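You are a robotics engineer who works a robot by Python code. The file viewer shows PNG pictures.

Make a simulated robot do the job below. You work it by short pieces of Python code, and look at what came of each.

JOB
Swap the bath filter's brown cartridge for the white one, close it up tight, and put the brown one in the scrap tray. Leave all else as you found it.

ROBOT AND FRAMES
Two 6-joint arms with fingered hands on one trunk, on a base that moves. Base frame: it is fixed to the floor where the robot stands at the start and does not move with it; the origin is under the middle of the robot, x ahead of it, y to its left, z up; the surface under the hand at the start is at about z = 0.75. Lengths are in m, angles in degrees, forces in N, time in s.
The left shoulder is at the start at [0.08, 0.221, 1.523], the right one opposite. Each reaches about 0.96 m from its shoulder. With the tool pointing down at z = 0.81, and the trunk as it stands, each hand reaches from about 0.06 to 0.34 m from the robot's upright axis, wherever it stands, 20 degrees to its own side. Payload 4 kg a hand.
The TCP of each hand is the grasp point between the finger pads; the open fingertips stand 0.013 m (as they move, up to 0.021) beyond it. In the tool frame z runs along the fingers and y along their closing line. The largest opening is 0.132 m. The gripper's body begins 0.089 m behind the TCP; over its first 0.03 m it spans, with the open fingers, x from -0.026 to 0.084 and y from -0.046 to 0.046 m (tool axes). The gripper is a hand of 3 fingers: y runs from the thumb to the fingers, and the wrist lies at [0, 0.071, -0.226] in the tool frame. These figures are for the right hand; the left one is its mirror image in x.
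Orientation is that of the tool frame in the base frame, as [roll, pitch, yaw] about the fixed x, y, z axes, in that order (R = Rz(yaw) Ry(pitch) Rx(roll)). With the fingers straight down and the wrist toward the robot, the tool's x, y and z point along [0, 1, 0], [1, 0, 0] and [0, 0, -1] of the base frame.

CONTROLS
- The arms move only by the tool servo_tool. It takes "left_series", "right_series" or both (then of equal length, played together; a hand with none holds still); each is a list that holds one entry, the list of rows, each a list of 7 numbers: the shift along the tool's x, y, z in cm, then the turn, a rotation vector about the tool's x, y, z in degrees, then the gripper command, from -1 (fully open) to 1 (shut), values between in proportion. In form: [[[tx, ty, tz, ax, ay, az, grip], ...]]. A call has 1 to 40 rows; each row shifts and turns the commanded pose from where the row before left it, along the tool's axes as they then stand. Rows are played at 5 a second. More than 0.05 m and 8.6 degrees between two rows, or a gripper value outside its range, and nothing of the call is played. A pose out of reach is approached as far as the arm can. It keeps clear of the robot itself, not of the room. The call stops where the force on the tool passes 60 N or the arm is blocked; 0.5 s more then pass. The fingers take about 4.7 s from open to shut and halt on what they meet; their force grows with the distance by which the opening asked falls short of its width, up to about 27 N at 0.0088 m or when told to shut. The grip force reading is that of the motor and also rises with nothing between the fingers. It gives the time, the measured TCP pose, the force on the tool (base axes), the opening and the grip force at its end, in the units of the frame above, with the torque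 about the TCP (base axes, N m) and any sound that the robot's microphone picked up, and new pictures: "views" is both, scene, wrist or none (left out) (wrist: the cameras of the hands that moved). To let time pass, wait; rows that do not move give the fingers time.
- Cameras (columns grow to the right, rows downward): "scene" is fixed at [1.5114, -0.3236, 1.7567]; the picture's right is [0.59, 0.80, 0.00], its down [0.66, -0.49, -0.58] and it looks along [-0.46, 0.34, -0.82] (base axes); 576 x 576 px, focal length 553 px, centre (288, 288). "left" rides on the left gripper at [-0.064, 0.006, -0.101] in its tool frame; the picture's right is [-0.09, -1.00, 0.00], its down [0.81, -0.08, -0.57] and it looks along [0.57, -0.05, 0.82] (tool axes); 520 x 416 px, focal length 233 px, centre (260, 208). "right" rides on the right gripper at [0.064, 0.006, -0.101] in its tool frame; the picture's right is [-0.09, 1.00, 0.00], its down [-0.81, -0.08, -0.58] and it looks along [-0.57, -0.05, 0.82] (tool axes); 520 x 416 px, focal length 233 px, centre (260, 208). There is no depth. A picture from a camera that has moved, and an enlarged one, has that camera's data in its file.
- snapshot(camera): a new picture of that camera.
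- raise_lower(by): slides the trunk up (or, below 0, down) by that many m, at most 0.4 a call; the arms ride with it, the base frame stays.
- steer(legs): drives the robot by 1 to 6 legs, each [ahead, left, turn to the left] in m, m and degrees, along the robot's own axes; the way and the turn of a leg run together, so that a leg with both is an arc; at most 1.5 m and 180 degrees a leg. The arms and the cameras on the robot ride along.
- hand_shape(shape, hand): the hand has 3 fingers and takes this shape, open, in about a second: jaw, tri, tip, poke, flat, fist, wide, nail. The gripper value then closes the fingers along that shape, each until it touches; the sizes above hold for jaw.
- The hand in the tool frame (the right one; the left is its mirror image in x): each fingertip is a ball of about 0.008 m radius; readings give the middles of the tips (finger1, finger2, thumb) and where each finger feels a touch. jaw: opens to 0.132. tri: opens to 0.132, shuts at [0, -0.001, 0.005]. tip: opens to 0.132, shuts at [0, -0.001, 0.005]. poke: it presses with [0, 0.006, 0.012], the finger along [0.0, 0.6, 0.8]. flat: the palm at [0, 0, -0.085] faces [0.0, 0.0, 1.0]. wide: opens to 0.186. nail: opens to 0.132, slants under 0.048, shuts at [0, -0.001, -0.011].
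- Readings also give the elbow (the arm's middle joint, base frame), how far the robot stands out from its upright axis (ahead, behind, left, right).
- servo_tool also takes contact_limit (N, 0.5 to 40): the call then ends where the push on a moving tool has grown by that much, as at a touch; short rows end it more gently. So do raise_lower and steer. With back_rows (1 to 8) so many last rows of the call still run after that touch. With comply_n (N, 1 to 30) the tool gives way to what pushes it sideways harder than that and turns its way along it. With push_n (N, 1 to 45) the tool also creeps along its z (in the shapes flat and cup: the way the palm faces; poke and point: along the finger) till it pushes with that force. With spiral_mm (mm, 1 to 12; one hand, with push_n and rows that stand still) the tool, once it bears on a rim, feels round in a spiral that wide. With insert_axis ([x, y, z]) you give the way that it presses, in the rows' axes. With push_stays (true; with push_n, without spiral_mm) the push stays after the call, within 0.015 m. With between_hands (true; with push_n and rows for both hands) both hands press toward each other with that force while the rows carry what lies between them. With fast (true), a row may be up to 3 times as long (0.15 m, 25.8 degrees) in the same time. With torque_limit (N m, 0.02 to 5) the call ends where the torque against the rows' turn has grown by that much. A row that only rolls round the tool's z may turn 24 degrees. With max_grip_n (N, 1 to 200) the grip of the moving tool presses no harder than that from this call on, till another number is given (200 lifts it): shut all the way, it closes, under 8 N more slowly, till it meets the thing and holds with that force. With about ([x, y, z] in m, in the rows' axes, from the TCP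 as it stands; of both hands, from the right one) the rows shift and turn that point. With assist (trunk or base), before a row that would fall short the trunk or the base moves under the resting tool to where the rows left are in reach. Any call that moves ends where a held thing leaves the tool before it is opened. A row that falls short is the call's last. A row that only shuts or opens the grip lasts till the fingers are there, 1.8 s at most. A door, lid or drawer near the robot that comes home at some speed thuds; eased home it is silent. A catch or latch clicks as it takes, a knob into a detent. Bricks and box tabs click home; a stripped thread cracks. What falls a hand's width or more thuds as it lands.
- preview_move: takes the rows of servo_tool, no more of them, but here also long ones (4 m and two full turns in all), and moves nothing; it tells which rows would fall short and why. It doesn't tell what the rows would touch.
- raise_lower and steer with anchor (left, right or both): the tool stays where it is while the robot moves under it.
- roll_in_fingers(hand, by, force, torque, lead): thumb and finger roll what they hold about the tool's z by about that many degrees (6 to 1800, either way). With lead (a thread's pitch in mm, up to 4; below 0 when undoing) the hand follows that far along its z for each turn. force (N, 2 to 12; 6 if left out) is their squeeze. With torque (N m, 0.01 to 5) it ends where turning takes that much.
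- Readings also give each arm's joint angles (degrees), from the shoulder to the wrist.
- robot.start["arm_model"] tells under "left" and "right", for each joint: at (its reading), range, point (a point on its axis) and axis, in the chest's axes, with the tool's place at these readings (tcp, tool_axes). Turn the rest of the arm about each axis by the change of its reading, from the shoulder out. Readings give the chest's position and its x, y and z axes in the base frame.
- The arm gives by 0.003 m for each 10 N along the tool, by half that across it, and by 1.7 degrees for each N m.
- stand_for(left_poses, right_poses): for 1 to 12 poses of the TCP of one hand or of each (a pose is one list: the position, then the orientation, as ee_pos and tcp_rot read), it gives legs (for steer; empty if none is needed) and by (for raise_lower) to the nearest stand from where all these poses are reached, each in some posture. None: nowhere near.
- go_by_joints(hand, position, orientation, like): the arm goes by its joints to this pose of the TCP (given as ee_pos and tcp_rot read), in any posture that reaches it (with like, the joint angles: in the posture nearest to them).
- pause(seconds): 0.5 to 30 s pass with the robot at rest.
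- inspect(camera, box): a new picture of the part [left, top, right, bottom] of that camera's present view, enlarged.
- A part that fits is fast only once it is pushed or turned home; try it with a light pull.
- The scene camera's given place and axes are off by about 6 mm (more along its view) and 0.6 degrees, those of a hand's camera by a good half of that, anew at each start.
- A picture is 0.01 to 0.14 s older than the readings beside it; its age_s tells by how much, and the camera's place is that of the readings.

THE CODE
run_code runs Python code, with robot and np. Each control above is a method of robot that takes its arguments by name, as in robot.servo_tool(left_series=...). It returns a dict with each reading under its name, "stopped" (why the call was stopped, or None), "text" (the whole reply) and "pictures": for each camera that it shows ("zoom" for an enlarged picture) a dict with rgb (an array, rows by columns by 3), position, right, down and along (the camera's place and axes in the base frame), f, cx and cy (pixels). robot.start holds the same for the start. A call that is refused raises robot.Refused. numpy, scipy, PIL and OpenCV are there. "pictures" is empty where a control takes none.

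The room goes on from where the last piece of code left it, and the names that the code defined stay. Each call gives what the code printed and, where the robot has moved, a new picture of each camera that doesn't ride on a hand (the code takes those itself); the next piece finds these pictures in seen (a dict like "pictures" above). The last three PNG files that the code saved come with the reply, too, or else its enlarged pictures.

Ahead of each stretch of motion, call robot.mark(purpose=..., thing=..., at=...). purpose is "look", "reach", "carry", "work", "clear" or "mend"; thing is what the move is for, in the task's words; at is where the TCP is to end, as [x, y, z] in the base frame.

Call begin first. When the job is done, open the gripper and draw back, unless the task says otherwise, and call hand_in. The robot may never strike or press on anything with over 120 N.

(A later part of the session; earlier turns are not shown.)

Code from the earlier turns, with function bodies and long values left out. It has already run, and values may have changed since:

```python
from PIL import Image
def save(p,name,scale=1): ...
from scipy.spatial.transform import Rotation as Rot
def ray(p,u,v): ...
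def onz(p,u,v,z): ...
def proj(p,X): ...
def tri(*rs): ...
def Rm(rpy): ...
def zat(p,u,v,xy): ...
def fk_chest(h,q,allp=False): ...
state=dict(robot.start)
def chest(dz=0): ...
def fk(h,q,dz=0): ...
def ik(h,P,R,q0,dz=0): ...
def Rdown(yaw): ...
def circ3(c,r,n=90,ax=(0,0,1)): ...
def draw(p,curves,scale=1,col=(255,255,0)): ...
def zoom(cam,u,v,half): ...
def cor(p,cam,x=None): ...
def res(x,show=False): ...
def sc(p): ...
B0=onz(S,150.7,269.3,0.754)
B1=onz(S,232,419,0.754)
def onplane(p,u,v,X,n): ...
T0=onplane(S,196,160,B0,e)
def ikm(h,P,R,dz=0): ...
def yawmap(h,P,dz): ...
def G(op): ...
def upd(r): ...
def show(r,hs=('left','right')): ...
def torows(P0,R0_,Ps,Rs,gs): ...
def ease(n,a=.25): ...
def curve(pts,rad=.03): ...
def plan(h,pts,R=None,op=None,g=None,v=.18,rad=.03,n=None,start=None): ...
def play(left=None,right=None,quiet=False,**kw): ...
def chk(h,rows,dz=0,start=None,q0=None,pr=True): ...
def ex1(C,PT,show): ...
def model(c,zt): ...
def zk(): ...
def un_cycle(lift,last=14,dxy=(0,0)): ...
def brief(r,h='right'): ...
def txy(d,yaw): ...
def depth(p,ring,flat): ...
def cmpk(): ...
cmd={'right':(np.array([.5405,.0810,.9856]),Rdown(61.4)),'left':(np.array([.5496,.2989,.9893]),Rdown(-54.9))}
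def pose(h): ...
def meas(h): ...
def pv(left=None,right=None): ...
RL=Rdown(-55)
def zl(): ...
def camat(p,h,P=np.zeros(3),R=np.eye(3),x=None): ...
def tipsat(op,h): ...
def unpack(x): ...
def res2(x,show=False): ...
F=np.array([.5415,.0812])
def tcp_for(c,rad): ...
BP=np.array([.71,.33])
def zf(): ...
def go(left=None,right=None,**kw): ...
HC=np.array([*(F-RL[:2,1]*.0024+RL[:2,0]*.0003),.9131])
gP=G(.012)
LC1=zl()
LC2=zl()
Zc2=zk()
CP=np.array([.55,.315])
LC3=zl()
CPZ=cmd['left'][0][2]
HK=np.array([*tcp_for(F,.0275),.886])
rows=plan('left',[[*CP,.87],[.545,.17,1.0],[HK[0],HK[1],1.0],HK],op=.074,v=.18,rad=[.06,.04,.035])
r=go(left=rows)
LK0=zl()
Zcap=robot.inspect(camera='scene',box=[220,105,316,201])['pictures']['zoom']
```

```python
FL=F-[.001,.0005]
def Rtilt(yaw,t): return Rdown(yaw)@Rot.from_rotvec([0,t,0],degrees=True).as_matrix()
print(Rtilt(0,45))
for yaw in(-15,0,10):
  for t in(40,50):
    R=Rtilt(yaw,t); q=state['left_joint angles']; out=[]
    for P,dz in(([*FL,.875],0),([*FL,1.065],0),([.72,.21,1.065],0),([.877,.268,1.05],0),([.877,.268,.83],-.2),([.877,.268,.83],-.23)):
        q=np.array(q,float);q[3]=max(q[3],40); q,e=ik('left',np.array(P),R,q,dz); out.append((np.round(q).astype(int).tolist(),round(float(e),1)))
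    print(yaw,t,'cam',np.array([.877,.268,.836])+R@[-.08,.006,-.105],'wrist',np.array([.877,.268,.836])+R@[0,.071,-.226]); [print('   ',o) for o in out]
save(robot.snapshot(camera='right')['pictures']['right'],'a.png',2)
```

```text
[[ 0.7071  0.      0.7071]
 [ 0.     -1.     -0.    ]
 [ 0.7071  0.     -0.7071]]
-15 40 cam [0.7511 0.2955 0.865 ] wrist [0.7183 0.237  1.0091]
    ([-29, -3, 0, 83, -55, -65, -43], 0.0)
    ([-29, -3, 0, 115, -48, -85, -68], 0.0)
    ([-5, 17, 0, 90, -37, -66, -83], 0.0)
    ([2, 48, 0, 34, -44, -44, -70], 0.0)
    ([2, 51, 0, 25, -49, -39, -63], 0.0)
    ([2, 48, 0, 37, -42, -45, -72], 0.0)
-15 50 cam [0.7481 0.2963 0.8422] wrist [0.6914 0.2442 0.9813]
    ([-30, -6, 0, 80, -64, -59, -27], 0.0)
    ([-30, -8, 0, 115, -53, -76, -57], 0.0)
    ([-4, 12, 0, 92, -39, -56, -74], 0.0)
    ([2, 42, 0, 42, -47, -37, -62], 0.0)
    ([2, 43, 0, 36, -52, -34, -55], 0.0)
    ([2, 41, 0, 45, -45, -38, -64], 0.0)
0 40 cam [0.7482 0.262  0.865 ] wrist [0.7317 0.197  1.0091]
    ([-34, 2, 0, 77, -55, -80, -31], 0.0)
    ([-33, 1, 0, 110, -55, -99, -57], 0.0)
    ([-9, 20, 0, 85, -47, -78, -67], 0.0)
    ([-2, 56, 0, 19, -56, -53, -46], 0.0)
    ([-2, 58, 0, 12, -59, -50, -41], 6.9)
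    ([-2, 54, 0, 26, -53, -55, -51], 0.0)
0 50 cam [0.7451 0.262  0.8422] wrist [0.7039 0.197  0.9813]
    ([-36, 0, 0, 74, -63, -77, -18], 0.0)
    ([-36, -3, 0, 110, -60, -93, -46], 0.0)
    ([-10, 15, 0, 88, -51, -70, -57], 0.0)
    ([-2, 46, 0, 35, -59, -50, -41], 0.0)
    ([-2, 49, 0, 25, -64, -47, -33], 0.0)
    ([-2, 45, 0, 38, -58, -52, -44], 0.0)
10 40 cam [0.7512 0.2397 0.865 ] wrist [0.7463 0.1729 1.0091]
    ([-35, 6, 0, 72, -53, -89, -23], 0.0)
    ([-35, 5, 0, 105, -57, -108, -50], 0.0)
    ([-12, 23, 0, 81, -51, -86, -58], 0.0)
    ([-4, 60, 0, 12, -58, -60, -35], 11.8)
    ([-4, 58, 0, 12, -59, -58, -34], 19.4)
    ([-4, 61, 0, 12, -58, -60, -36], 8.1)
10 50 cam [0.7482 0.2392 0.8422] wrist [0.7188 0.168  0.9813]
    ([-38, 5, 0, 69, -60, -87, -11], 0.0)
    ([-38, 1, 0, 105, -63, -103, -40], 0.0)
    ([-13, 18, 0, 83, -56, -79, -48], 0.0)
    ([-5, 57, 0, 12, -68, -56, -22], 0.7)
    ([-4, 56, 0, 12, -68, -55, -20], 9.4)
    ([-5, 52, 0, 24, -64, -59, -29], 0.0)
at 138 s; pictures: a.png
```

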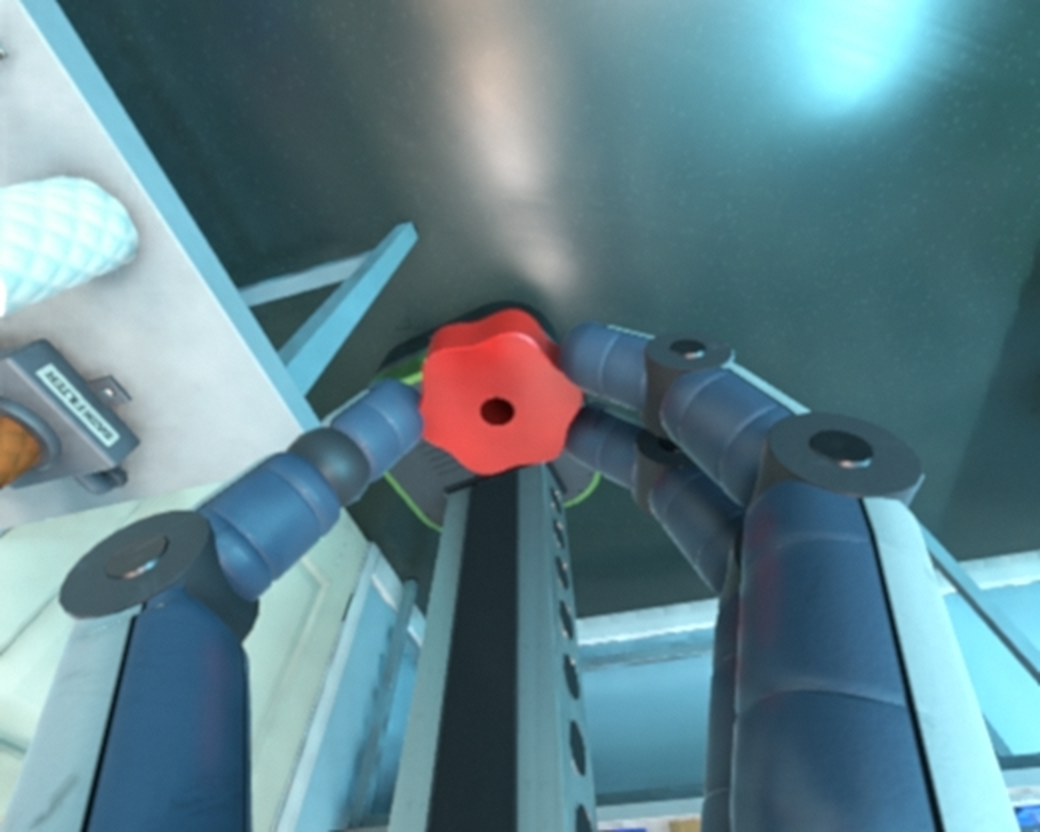

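```python
RT=Rtilt(-35,50)
PK=np.array([*FL,.873])-RT@np.array([0,.0007,.004]); print(PK)
rows=plan('left',[PK],RT,op=.068)
RT2=Rtilt(5,50); PT2=np.array([.873,.259,1.065])
rows2=plan('left',[[PK[0],PK[1],1.075],[.70,.21,1.07],PT2],RT,v=.2,rad=[.02,.06],start=(PK+[0,0,.018],RT))
chk('left',rows)
assert pv(rows)
robot.mark(purpose='reach',thing="brown cartridge",at=PK.tolist())
gK=G(.044)
r=go(left=rows+[[0]*6+[gK]]*3,max_grip_n=20); print(r['left_touch'],r['left_fingertips'])
assert r['left_opening']>.046 and not r['stopped']
robot.mark(purpose='carry',thing="brown cartridge",at=[PK[0],PK[1],1.07])
r=go(left=plan('left',[PK+[0,0,.018]],n=4),contact_limit=15)
save(zl(),'a.png',2); save(zf(),'b.png',2)
```

```text
[0.5384 0.083  0.8756]
1 [0.5419 0.0816 0.8857] [ -24.    9.    0.   79.  -36.  -68. -113.] 0.0
2 [0.5415 0.0818 0.8846] [ -23.    6.    0.   82.  -35.  -65. -109.] 0.0
3 [0.541  0.082  0.8831] [ -22.    3.    0.   85.  -35.  -60. -102.] 0.0
4 [0.5405 0.0822 0.8816] [-21.  -1.   0.  87. -36. -54. -95.] 0.0
5 [0.5399 0.0824 0.88  ] [-20.  -4.   0.  88. -38. -48. -87.] 0.0
6 [0.5394 0.0826 0.8785] [-19.  -6.   0.  88. -43. -42. -76.] 0.0
7 [0.5389 0.0828 0.8769] [-19.  -9.   0.  87. -49. -36. -63.] 0.0
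8 [0.5385 0.083  0.8759] [-19. -10.   0.  85. -56. -33. -52.] 0.0
9 [0.5384 0.083  0.8756] [-19. -10.   0.  84. -58. -32. -47.] 0.0
left cmd [0.5384 0.083  0.8756] off mm [-0.2  1.5 -0.2] [ 0.  0. -0.] 142.1 None [0.5382, 0.0845, 0.8754] [180.0, -50.0, -35.0] F [-0.3, -0.5, -0.1] [0.14, 0.26, 0.05] M [-0.01, 0.0, -0.01] 0.0489 16.6 []
[[-0.0106, 0.0284, 0.0072], [0.0112, 0.0278, 0.0037], [0.0003, -0.0264, 0.0037]] [[-0.0124, 0.0334, 0.0052], [0.012, 0.0328, 0.0055], [-0.0003, -0.0316, 0.0027]]
left cmd [0.5384 0.083  0.8936] off mm [0.1 0.3 0.9] [ 0.  0. -0.] 143.4 None [0.5385, 0.0833, 0.8945] [180.0, -50.0, -35.0] F [-0.2, -0.6, -0.6] None M [0.01, 0.01, 0.0] 0.0489 15.7 []
at 143 s; pictures: scene, a.png, b.png
```

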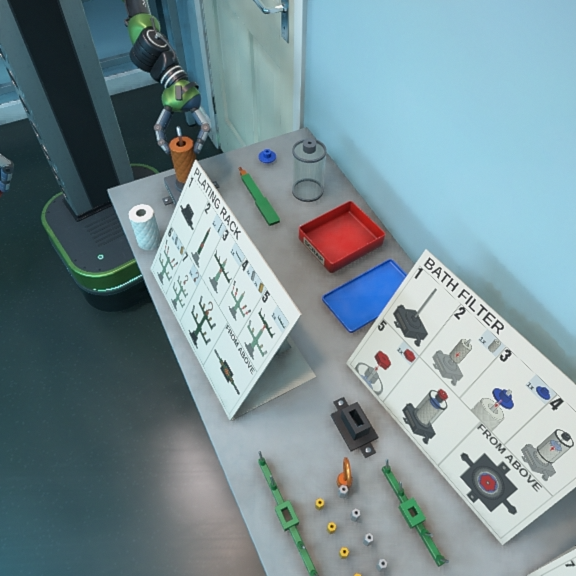

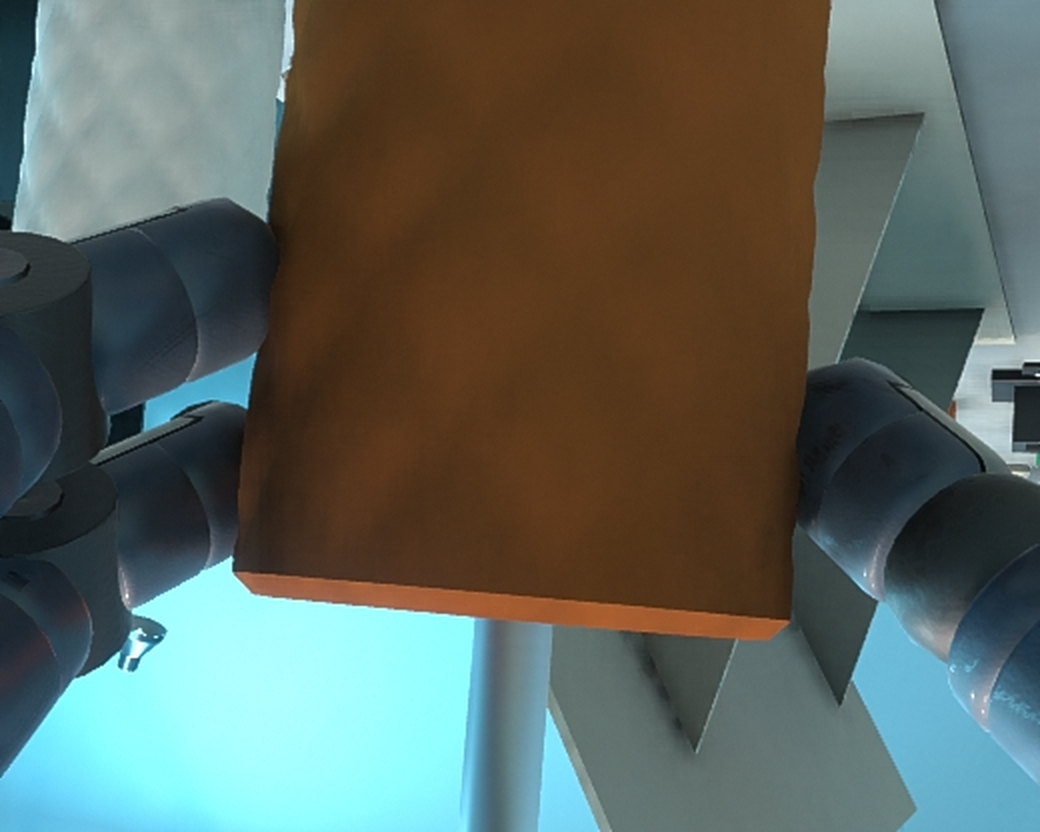

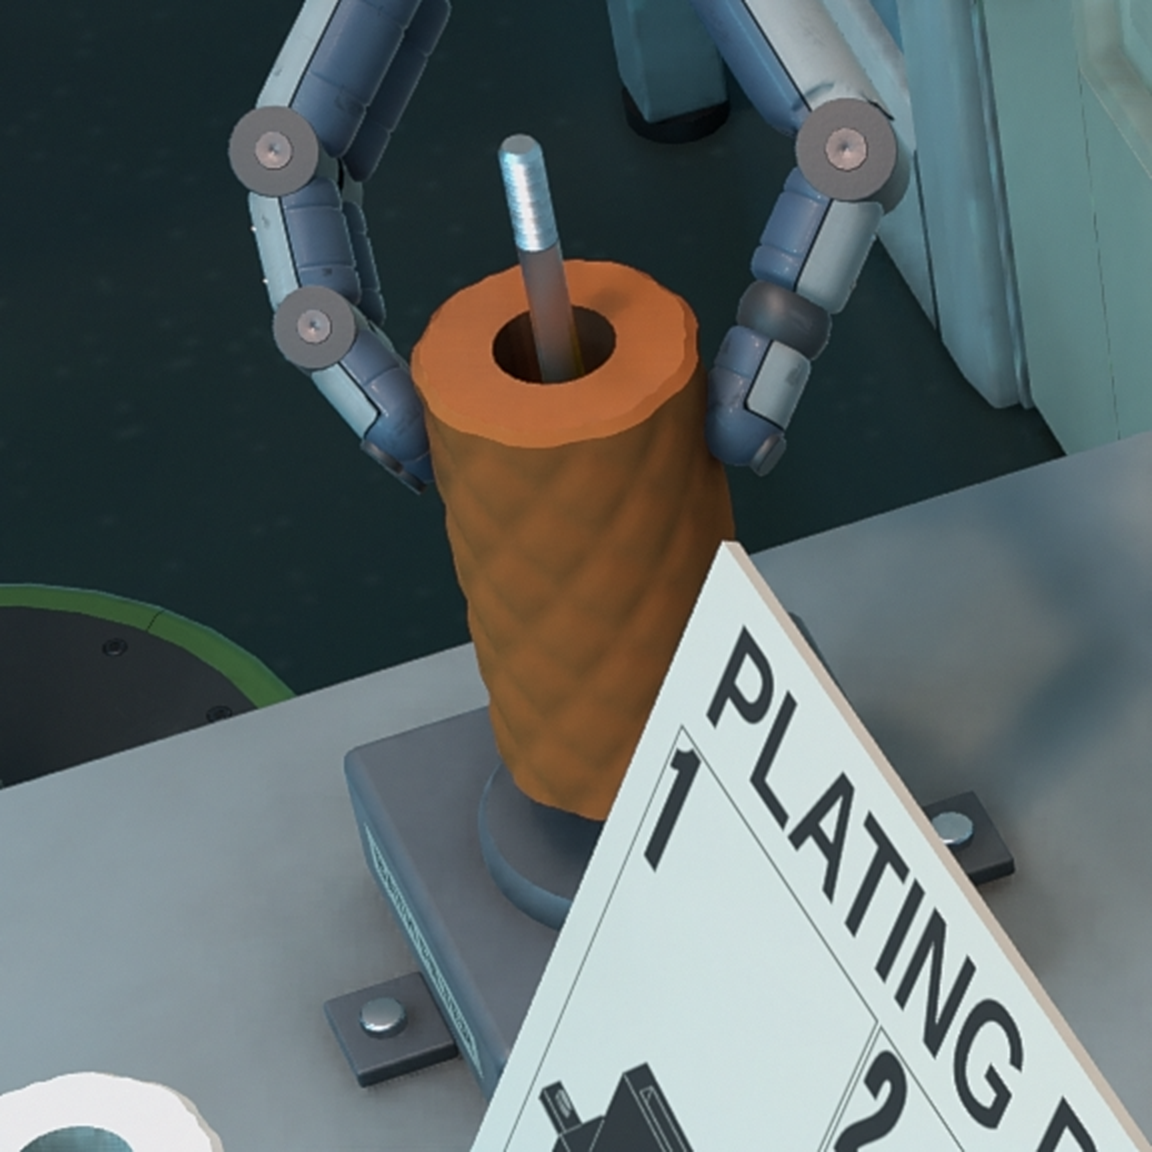

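```python
rows=plan('left',[[PK[0],PK[1],1.078],[.70,.20,1.075],PT2],RT2,v=.2,rad=[.02,.08]); print(len(rows)); assert pv(rows)
robot.mark(purpose='carry',thing="brown cartridge",at=[.873,.259,.837])
r=go(left=rows); print(r['left_joint angles'],r['left_elbow'])
p=robot.snapshot(camera='left')['pictures']['left']
cc=PT2+RT2@np.array([0,.0007,.004])
Image.fromarray(draw(camat(p,'left',*cmd['left']),[circ3([cc[0],cc[1],.754],.0275)],2)).save('a.png')
z=robot.inspect(camera='scene',box=[220,70,430,280])['pictures']['zoom']
Image.fromarray(draw(sc(z),[circ3([cc[0],cc[1],.754],.0275),circ3([cc[0],cc[1],1.065-.0826],.0275)],2)).save('b.png')
```

```text
19
left cmd [0.873 0.259 1.065] off mm [-0.7 -0.8  1. ] [ 0.3  0.  -0.2] 148.3 None [0.8723, 0.2582, 1.066] [-179.6, -50.0, 4.5] F [0.6, 0.5, -1.2] None M [0.02, 0.02, -0.01] 0.0491 15.4 []
[-4.2, 43.8, 0.0, 41.7, -58.2, -58.9, -41.8] [0.3691, 0.2025, 1.2772]
at 148 s; pictures: scene, a.png, b.png
```

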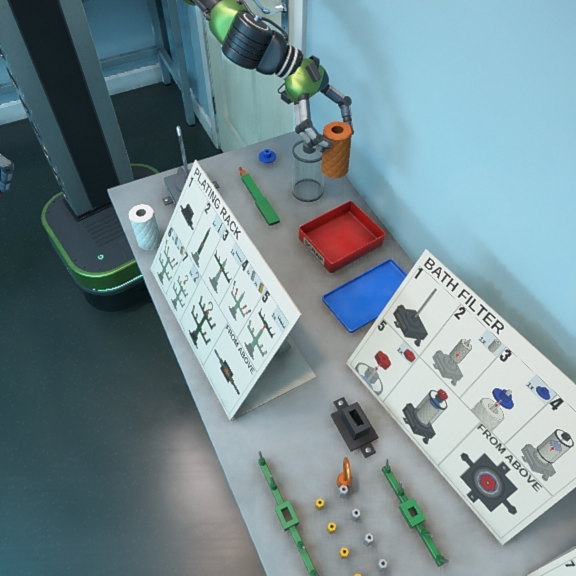

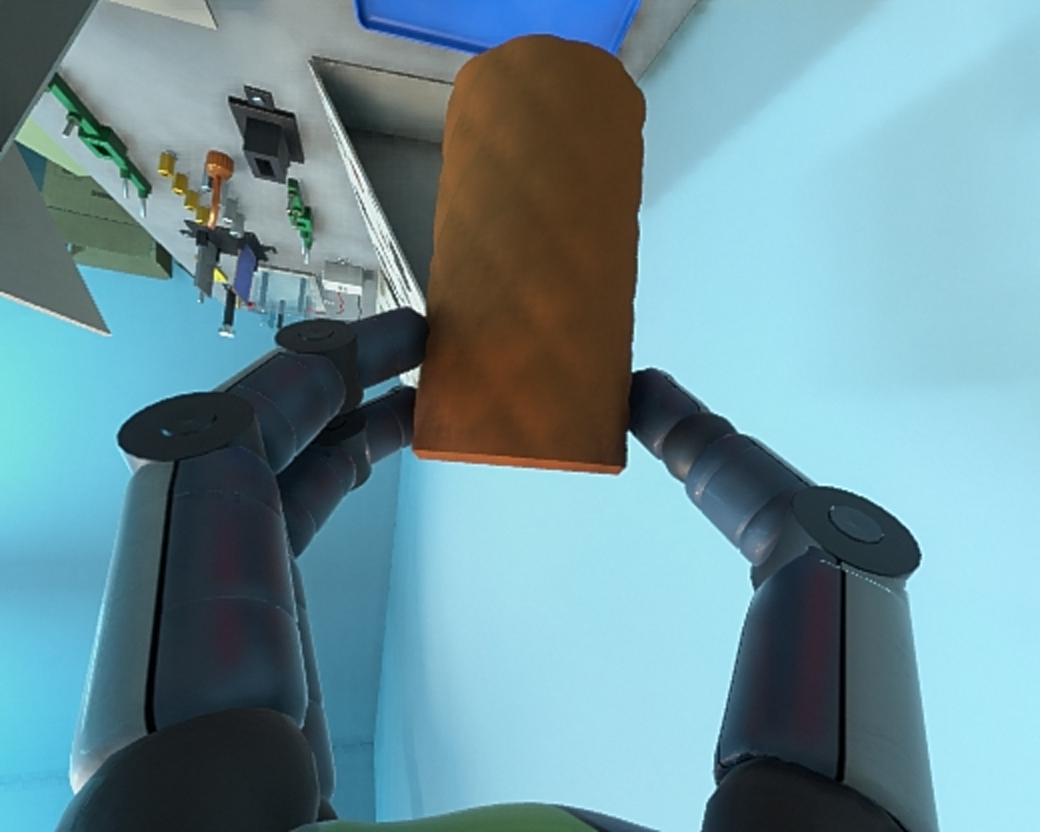

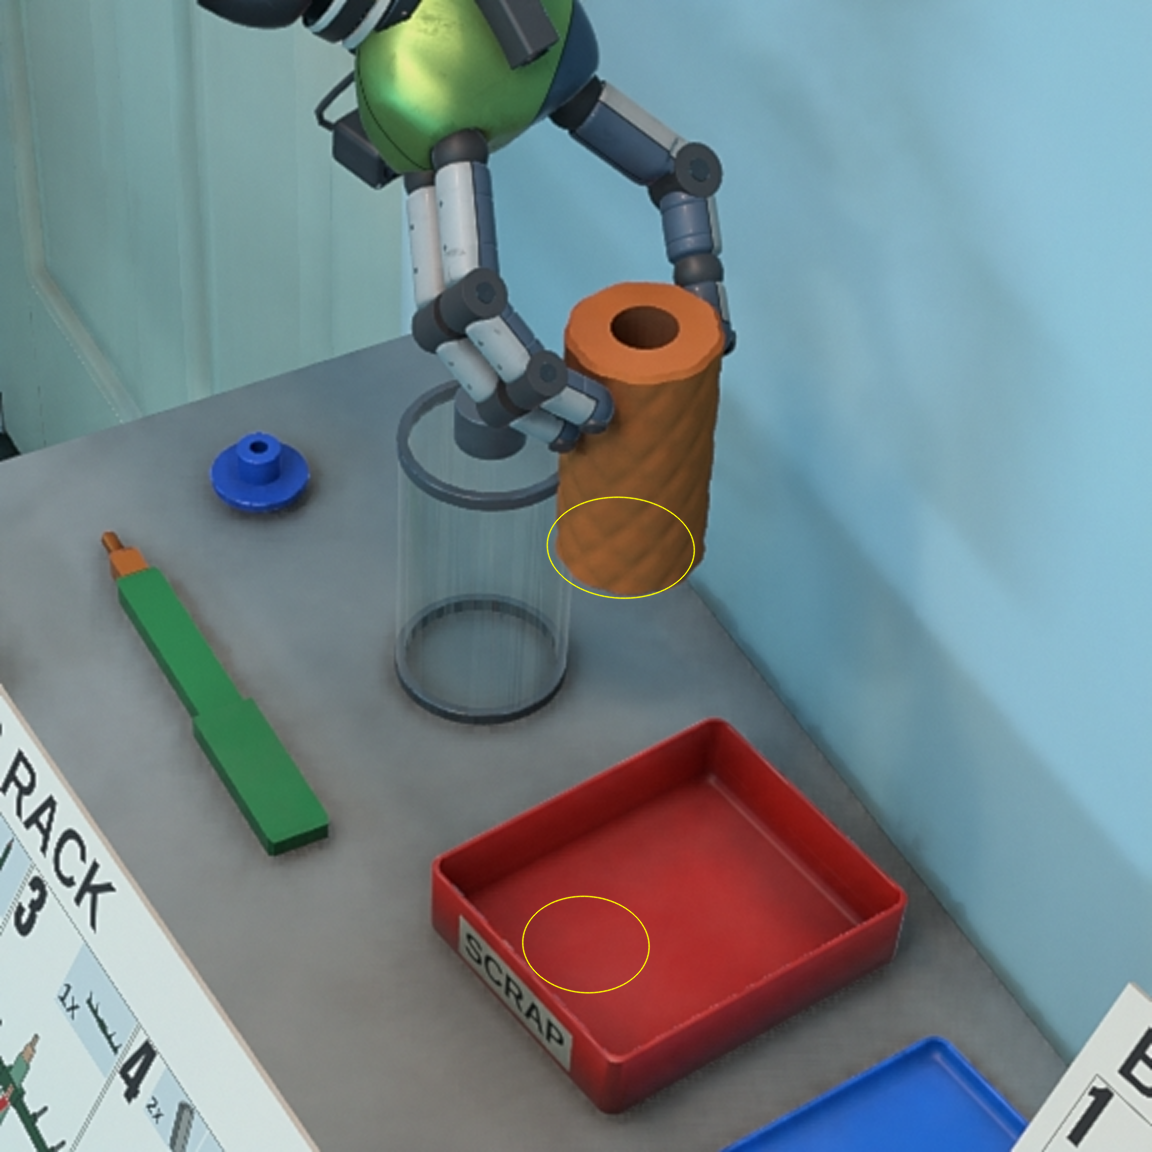

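```python
def trunk(by,**kw):
    z0=state['trunk travel left (down, up)'][1]
    r=upd(robot.raise_lower(by=by,**kw))
    for h in('left','right'):
        if kw.get('anchor') not in(h,'both'): cmd[h]=(cmd[h][0]+[0,0,by],cmd[h][1])
        print(h,'cmd',cmd[h][0],'off',np.round((meas(h)[0]-cmd[h][0])*1000,1),end=' '); brief(r,h)
    print(r['trunk travel left (down, up)']); return r
r=trunk(-.21)
assert not r['stopped']
P0,Q0=pose('left'); rows=torows(P0,Q0,[P0-[0,0,.003*k] for k in range(1,10)],[Q0]*9,[gK]*9); assert pv(rows)
r=go(left=rows,contact_limit=2.5)
z=robot.inspect(camera='scene',box=[250,130,400,280])['pictures']['zoom']; save(z,'b.png',2)
save(robot.snapshot(camera='left')['pictures']['left'],'a.png',2)
```

```text
left cmd [0.873 0.259 0.855] off [0.  1.9 2.5] 151.3 None [0.873, 0.2609, 0.8575] [-179.8, -50.0, 4.6] F [0.7, -0.7, -1.7] None M [0.0, -0.03, 0.01] 0.0491 15.5 []
right cmd [ 0.51 -0.33  0.77] off [ 1.5  1.7 -1. ] 151.3 None [0.5115, -0.3283, 0.769] [-180.0, -0.1, -19.8] F [0.1, -0.4, -0.2] None M [0.03, -0.01, 0.0] 0.0345 13.8 []
[-0.565, 0.275]
left cmd [0.873  0.259  0.8364] off mm [-0.5  0.6 -0.1] [ 0.1  0.2 -0.2] 153.7 stopped in row 9 (left hand): the force on the tool changed by as much as was asked; the commanded pose now lies on the row's line, as far along as the tool got [0.8725, 0.2596, 0.8363] [-179.8, -49.8, 4.6] F [-0.4, -0.5, -1.0] None M [-0.02, 0.02, -0.03] 0.0491 15.4 ["stopped in row 9 (left hand): the force on the tool changed by as much as was asked; the commanded pose now lies on the row's line, as far along as the tool got"]
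at 154 s; pictures: scene, b.png, a.png
```

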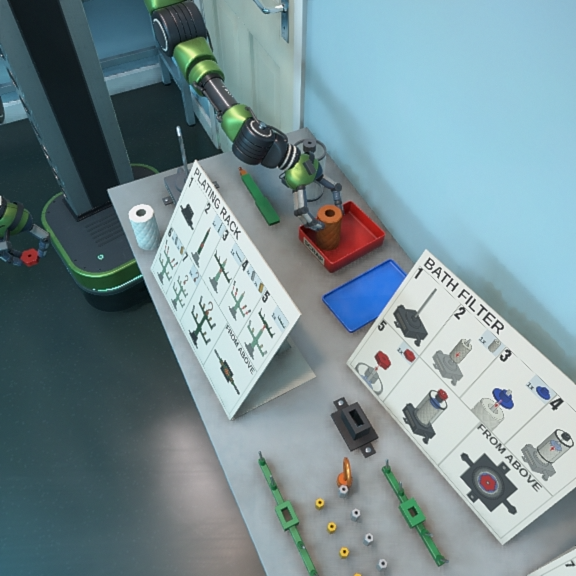

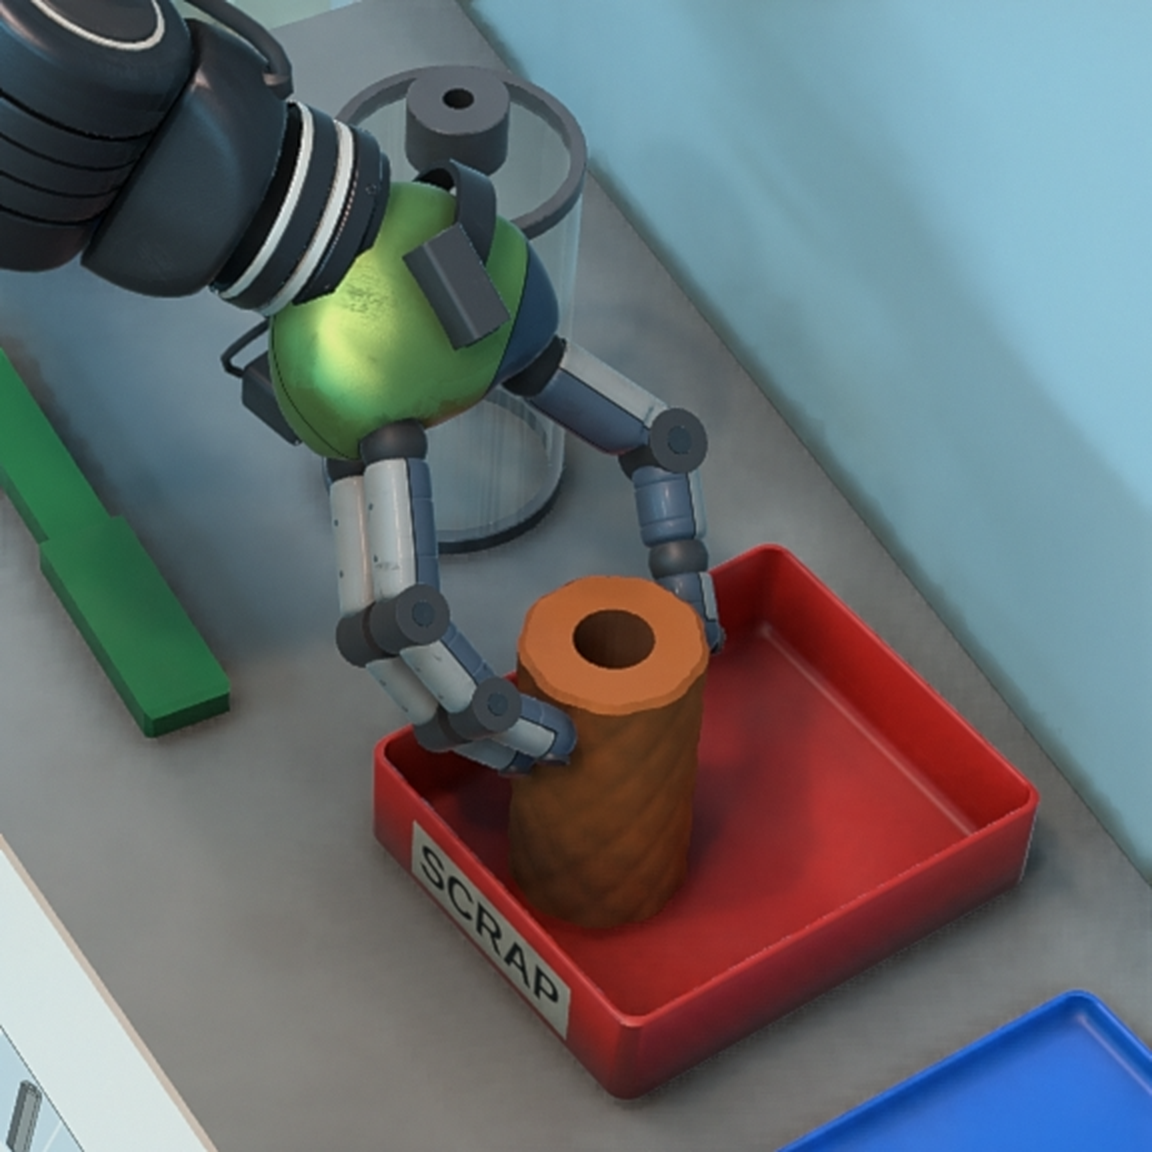

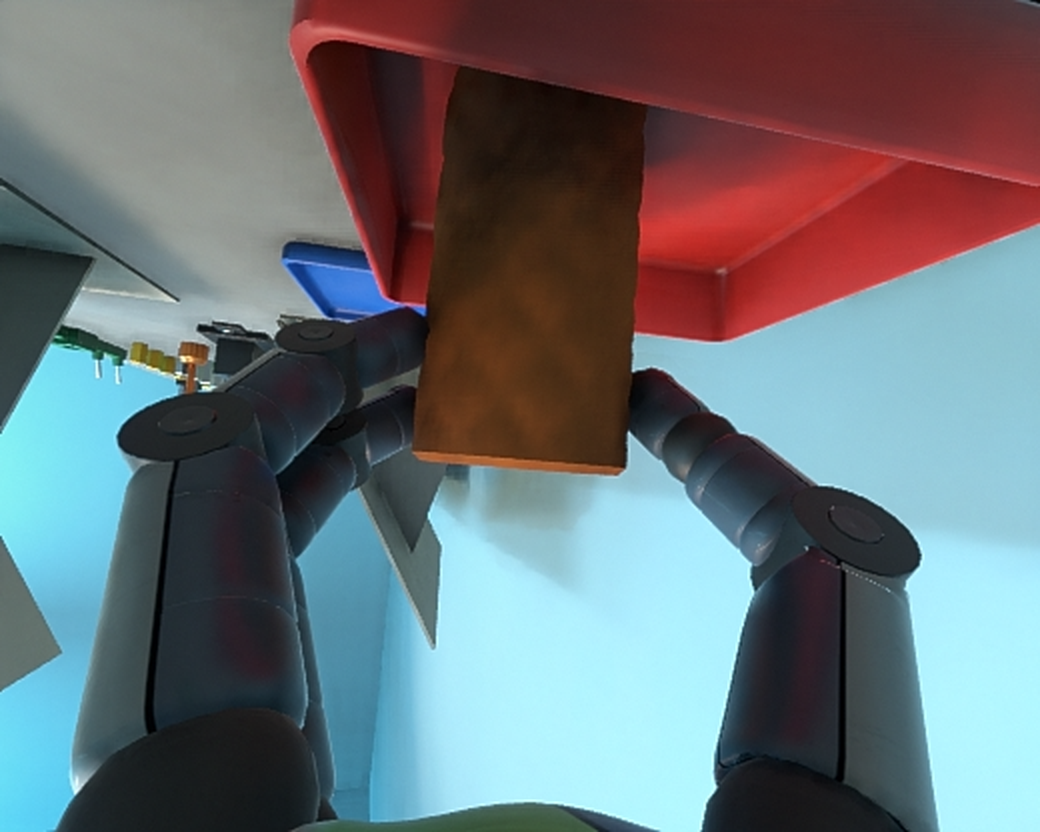

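```python
robot.mark(purpose='clear',thing="brown cartridge",at=[.873,.259,.996])
r=go(left=[[0]*6+[G(.074)]])
r=trunk(.16)
def segd(p,a,b):
    a=np.array(a);b=np.array(b); t=np.clip((p-a)@(b-a)/((b-a)@(b-a)),0,1); return np.linalg.norm(p-a-t*(b-a))
def boardd(p):
    e1=B1-B0;e2=T0-B0; a=np.clip((p-B0)@e1/(e1@e1),0,1);b=np.clip((p-B0)@e2/(e2@e2),0,1); return np.linalg.norm(p-B0-a*e1-b*e2)
def clear(rows,op,held=[]):
    p,R=pose('left'); sph=[([0,op/2+.009,.005],.012),([.012,op/2+.009,.005],.009),([-.012,op/2+.009,.005],.009),([0,-op/2-.009,.005],.01),([0,.052,-.045],.024),([0,-.056,-.045],.014),([0,0,-.12],.048),([-.068,.006,-.105],.02),([0,.035,-.175],.05),([0,.071,-.226],.07)]+held
    m={}
    for i,w in enumerate(rows):
        p=p+R@np.array(w[:3])/100; R=R@Rot.from_rotvec(w[3:6],degrees=True).as_matrix()
        for c,rad in sph:
            X=p+R@np.array(c)
            for k,d in(('board',boardd(X)),('rod',segd(X,[*F,.75],[*F,.96])-.004),('bowl',segd(X,[*BP,.75],[*BP,.875])-.041),('brown',segd(X,[.876,.259,.75],[.876,.259,.84])-.028)):
                m[k]=min(m.get(k,(9,0)),(round(float(d-rad),3),i+1))
    return m
W=np.array([.622,-.0805])-[.0006,.0005]; HW=np.array([*tcp_for(W,.0275),.843])
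P0,Q0=pose('left'); f,L=curve([P0,[.60,.17,1.01],[.59,-.02,1.0],[HW[0],HW[1],.94],HW],[.1,.05,.04]); n=26; u=ease(n,.2)
w=Rot.from_matrix(RL@Q0.T).as_rotvec(); ur=np.r_[ease(14),np.ones(n-14)]
rowsW=torows(P0,Q0,f(u),[Rot.from_rotvec(w*x).as_matrix()@Q0 for x in ur],[G(.074)]*n)
print(L,clear(rowsW,.074),pv(rowsW),max(np.linalg.norm(x[3:6]) for x in rowsW)); chk('left',rowsW)
Zb=zf(); save(Zb,'a.png',2)
```

```text
left cmd [0.873  0.259  0.8364] off mm [0.  0.2 0. ] [ 0.1  0.  -0.2] 154.8 None [0.873, 0.2592, 0.8364] [-179.8, -50.0, 4.6] F [0.7, 0.6, -0.1] [0.15, 0.05, 0.03] M [-0.01, -0.02, -0.03] 0.072 0.1 []
left cmd [0.873  0.259  0.9964] off [-1.   0.9 -0.7] 157.4 None [0.872, 0.2599, 0.9957] [-179.8, -50.0, 4.6] F [0.4, 0.0, 0.0] None M [0.0, 0.02, 0.01] 0.0725 0.0 []
right cmd [ 0.51 -0.33  0.93] off [ 1.   0.6 -1.4] 157.4 None [0.511, -0.3294, 0.9286] [-180.0, -0.1, -19.8] F [0.3, -0.4, -0.5] None M [0.02, 0.01, 0.02] 0.0348 14.6 []
[-0.725, 0.115]
0.6334928883133827 {'board': (0.027, 26), 'rod': (0.03, 14), 'bowl': (0.106, 8), 'brown': (0.115, 1)} True 7.244035916817303
1 [0.8702 0.2581 0.9965] [ -4.  46.   0.  34. -61. -56. -37.] 0.0
2 [0.8619 0.2554 0.997 ] [ -4.  43.   0.  40. -58. -57. -44.] 0.0
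3 [0.848  0.2508 0.9976] [ -4.  40.   0.  47. -54. -58. -54.] 0.0
4 [0.8285 0.2445 0.9986] [ -4.  36.   0.  55. -50. -59. -66.] 0.0
5 [0.8035 0.2363 0.9999] [ -4.  33.   0.  63. -45. -61. -78.] 0.0
6 [0.7746 0.2269 1.0013] [ -4.  29.   0.  71. -41. -64. -89.] 0.0
7 [0.7457 0.2175 1.0027] [ -5.  26.   0.  77. -38. -67. -99.] 0.0
8 [0.7168 0.2081 1.0042] [  -6.   24.    0.   83.  -35.  -70. -108.] 0.0
9 [0.6879 0.1984 1.0056] [  -7.   21.    0.   88.  -33.  -74. -116.] 0.0
10 [0.6603 0.1858 1.0068] [  -8.   20.    0.   91.  -31.  -77. -123.] 0.0
11 [0.6357 0.168  1.0075] [ -11.   19.    0.   94.  -30.  -81. -129.] 0.0
12 [0.616  0.1449 1.0075] [ -14.   18.    0.   95.  -30.  -84. -132.] 0.0
13 [0.6029 0.1175 1.0068] [ -17.   18.    0.   95.  -31.  -87. -132.] 0.0
14 [0.5961 0.0879 1.0056] [ -21.   19.    0.   94.  -32.  -88. -130.] 0.0
15 [0.5941 0.0576 1.0041] [ -24.   21.    0.   91.  -33.  -89. -127.] 0.0
16 [0.5925 0.0272 1.0024] [ -27.   22.    0.   89.  -35.  -90. -124.] 0.0
17 [ 0.5931 -0.0027  0.9974] [ -30.   24.    0.   85.  -36.  -90. -121.] 0.0
18 [ 0.598  -0.0302  0.9856] [ -32.   27.    0.   78.  -36.  -88. -117.] 0.0
19 [ 0.6073 -0.0528  0.9675] [ -34.   30.    0.   70.  -37.  -85. -113.] 0.0
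20 [ 0.6165 -0.0703  0.9445] [ -35.   33.    0.   61.  -38.  -81. -109.] 0.0
21 [ 0.6213 -0.0795  0.9161] [ -35.   36.    0.   52.  -39.  -76. -104.] 0.0
22 [ 0.6219 -0.0806  0.8898] [ -35.   37.    0.   45.  -40.  -71. -100.] 0.0
23 [ 0.6219 -0.0806  0.8693] [-35.  39.   0.  38. -41. -68. -97.] 0.0
24 [ 0.6219 -0.0806  0.8547] [-35.  41.   0.  32. -42. -64. -94.] 0.0
25 [ 0.6219 -0.0806  0.8459] [-35.  43.   0.  26. -43. -62. -91.] 0.0
26 [ 0.6219 -0.0806  0.843 ] [-35.  44.   0.  24. -44. -61. -90.] 0.0
at 157 s; pictures: scene, a.png
```

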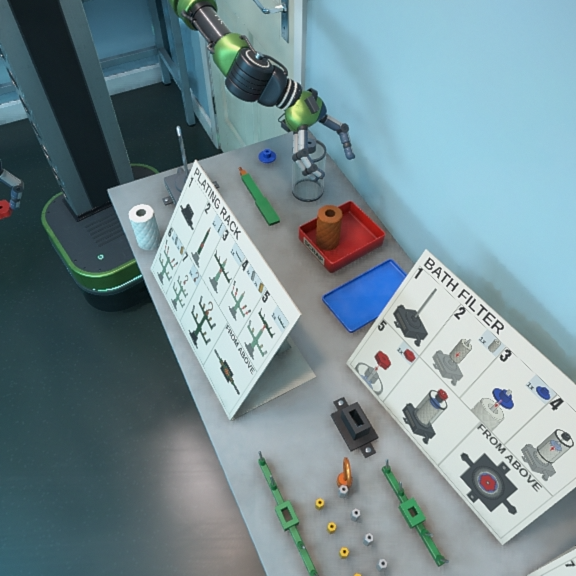

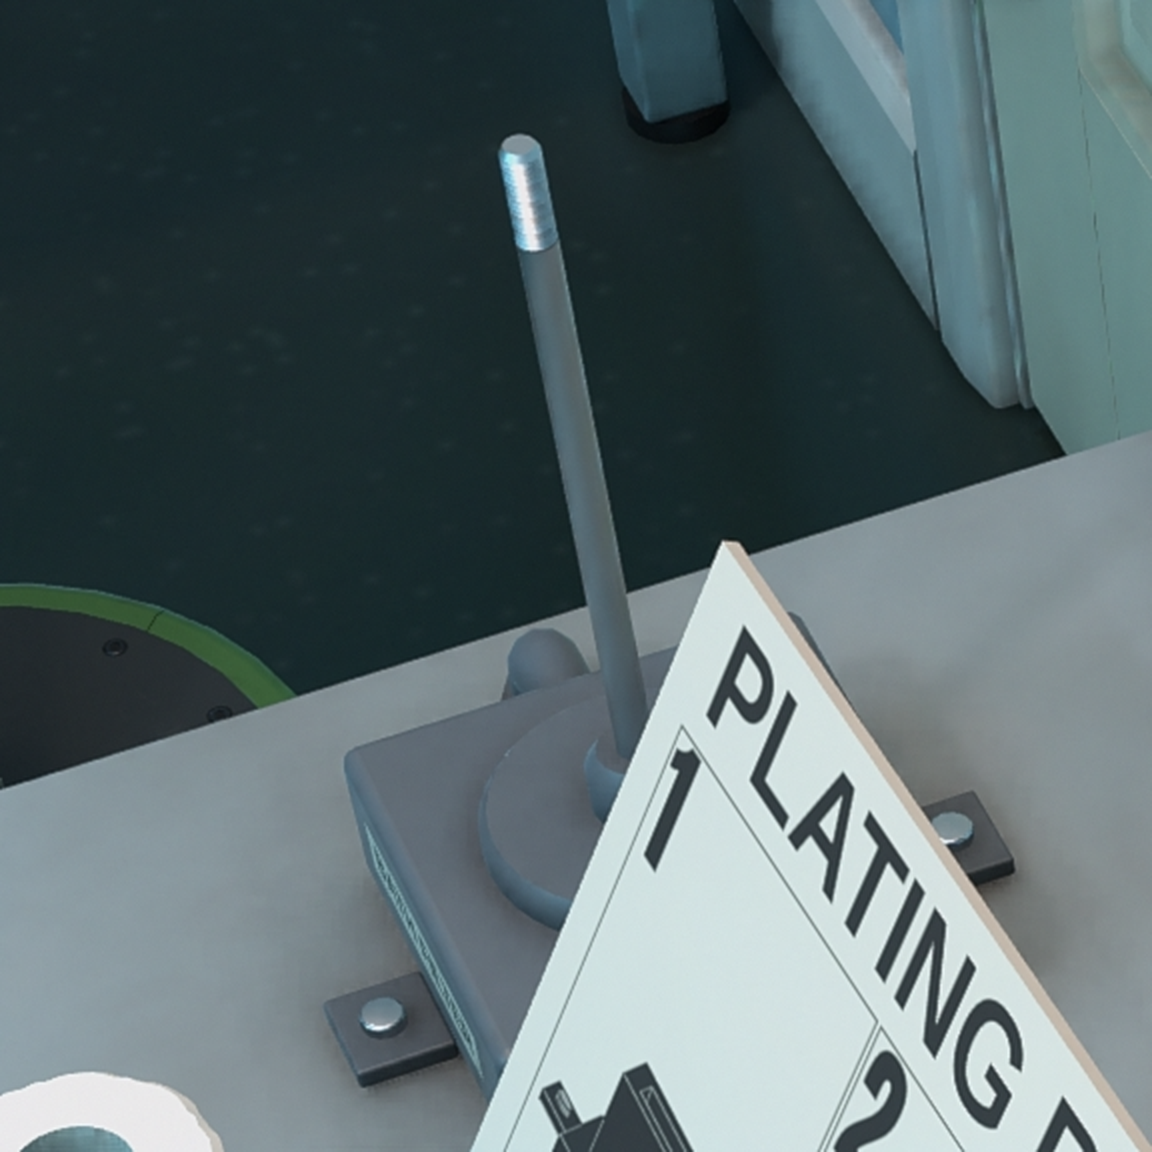

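```python
P0,Q0=pose('left'); f,L=curve([P0,[.60,.17,1.01],[.59,-.02,1.0],[HW[0],HW[1],.94],[HW[0],HW[1],.878]],[.1,.05,.04]); n=24; u=ease(n,.2)
ur=np.r_[ease(14),np.ones(n-14)]
rowsW=torows(P0,Q0,f(u),[Rot.from_rotvec(w*x).as_matrix()@Q0 for x in ur],[G(.074)]*n); print(clear(rowsW,.074)); assert pv(rowsW)
robot.mark(purpose='reach',thing="white cartridge",at=HW.tolist())
r=go(left=rowsW)
LW0=zl(); Image.fromarray(draw(camat(LW0,'left',*cmd['left']),[circ3([*W,z_],r_) for z_,r_ in[(.8508,.012),(.849,.0275)]],2)).save('a.png')
z=zoom('scene',148,198,48); save(z,'b.png',2)
```

```text
{'board': (0.034, 24), 'rod': (0.03, 13), 'bowl': (0.106, 7), 'brown': (0.115, 1)}
left cmd [ 0.6219 -0.0806  0.878 ] off mm [-0.2  0.  -0.7] [ 0.1 -0.  -0.1] 163.2 None [0.6217, -0.0806, 0.8773] [-179.9, 0.1, -55.1] F [0.6, -0.5, 0.3] None M [-0.04, -0.03, 0.01] 0.0725 0.0 []
at 163 s; pictures: scene, a.png, b.png
```

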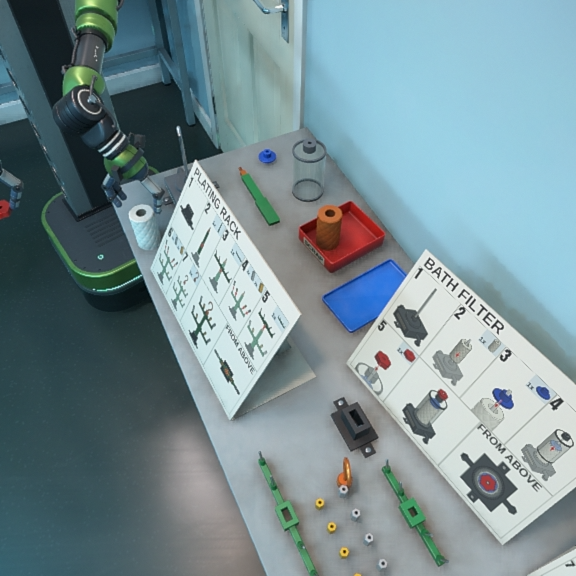

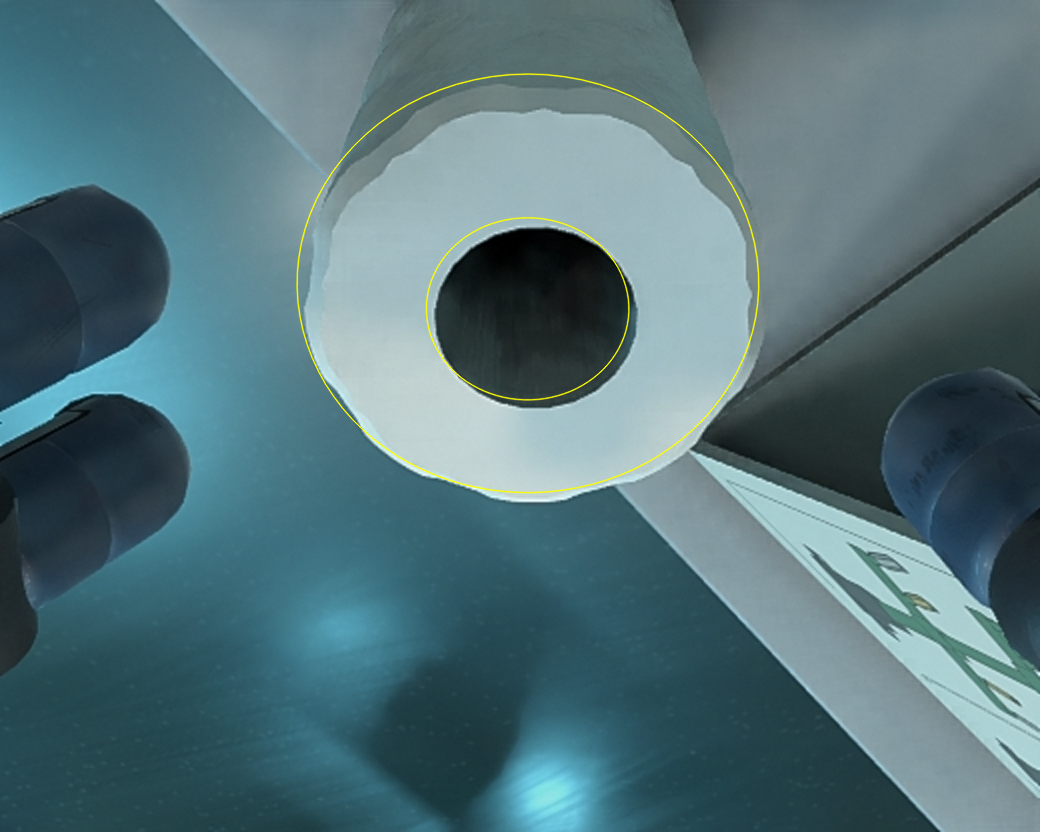

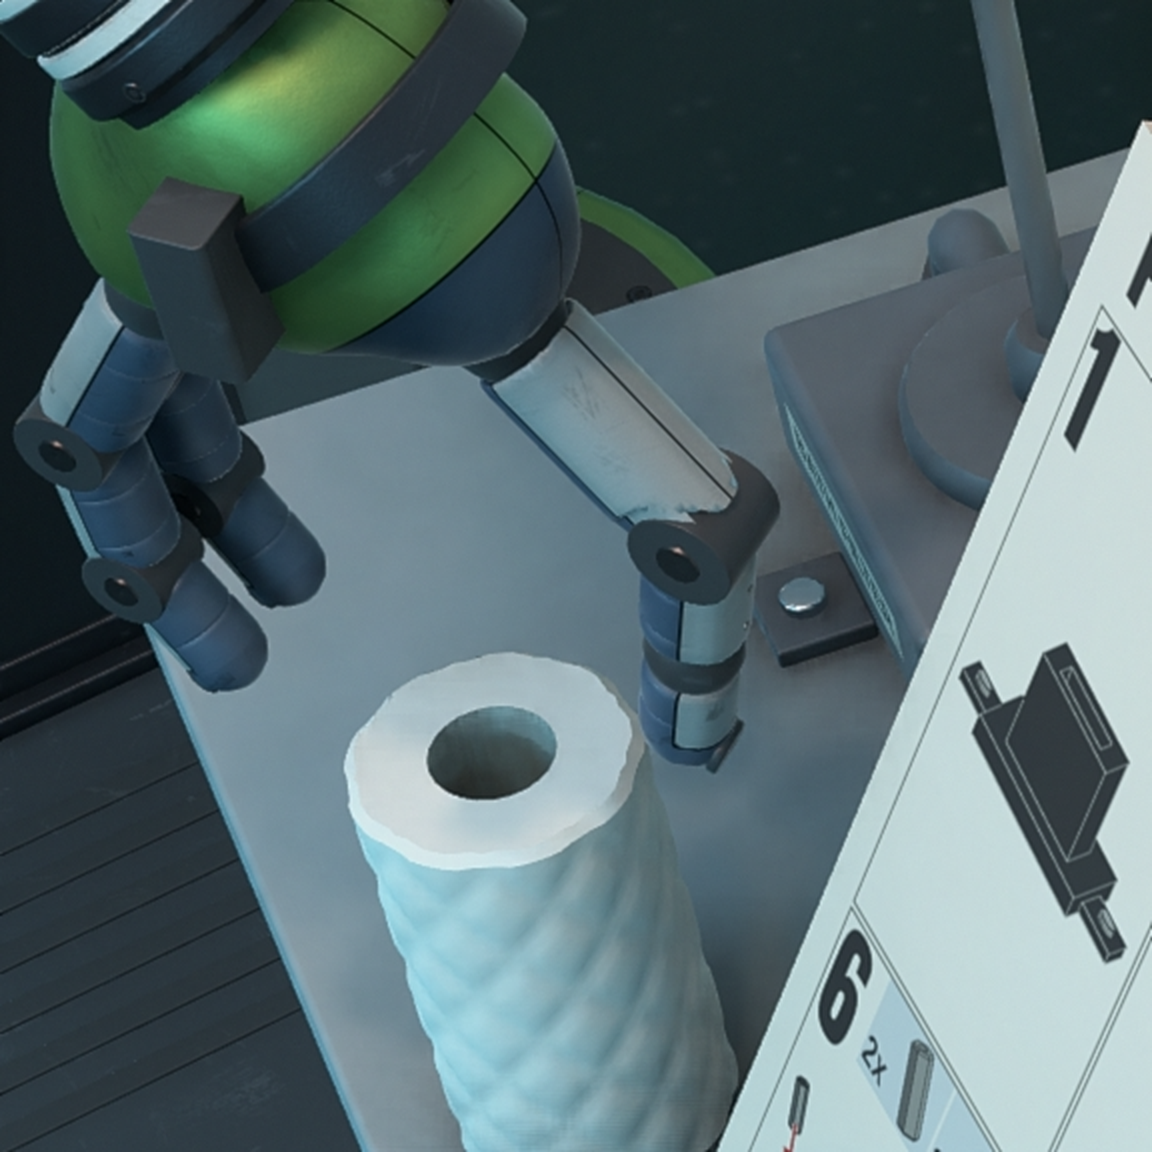

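```python
pc=camat(LW0,'left',*cmd['left']); dW=(onz(pc,536/2,317/2,.8512)-onz(pc,528/2,309/2,.8508))[:2]; print(dW)
HW=np.array([*tcp_for(W+dW,.0275),.8435]); gW=G(.043)
rows=plan('left',[HW],op=.068,v=.06)
r=go(left=rows+[[0]*6+[gW]]*3,max_grip_n=18); print(r['left_touch'],r['left_fingertips'])
LW1=zl(); save(LW1,'a.png',2)
assert r['left_opening']>.046 and r['left_gripper_force']>10 and not r['stopped']
HK=np.array([*tcp_for(F-[.0005,.0003],.0275),1.062])
rows=plan('left',[[HW[0],HW[1],.95],[.575,-.01,1.075],[HK[0],HK[1],1.078],HK],v=.15,rad=[.06,.06,.012])
print(len(rows),clear(rows,.055,[([0,0,z_],.028) for z_ in(0,.03,.06,.075)])); assert pv(rows)
robot.mark(purpose='carry',thing="white cartridge",at=[HK[0],HK[1],.886])
r=go(left=rows)
LW2=zl(); save(LW2,'b.png',2)
z=robot.inspect(camera='scene',box=[120,60,230,170])['pictures']['zoom']; ZW=z
Image.fromarray(draw(sc(z),[circ3([*F,1.062+.0073],.012),circ3([*F,1.062-.091],.0275)],2)).save('c.png')
```

```text
[ 0.0013 -0.    ]
left cmd [ 0.6232 -0.0807  0.8435] off mm [ 1.5  0.5 -1.1] [ 0.1 -0.  -0.1] 165.5 None [0.6247, -0.0802, 0.8424] [-179.9, 0.1, -55.1] F [-0.3, 0.1, -0.7] [0.17, 0.01, -0.07] M [0.01, -0.02, -0.01] 0.0486 17.2 []
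[[-0.0098, 0.0273, 0.0052], [0.009, 0.0267, 0.0055], [0.0003, -0.0261, 0.0027]] [[-0.012, 0.0324, 0.0048], [0.0124, 0.0327, 0.0042], [-0.0001, -0.0317, 0.0031]]
16 {'board': (0.027, 1), 'rod': (-0.005, 16), 'bowl': (0.252, 16), 'brown': (0.332, 1)}
left cmd [0.5415 0.0813 1.062 ] off mm [-1.1  1.4 -0.2] [ 0.1 -0.  -0.1] 169.1 None [0.5404, 0.0827, 1.0618] [-179.9, 0.1, -55.1] F [0.2, 0.1, 0.0] None M [0.02, 0.0, 0.01] 0.0484 16.3 []
at 169 s; pictures: scene, a.png, b.png, c.png
```

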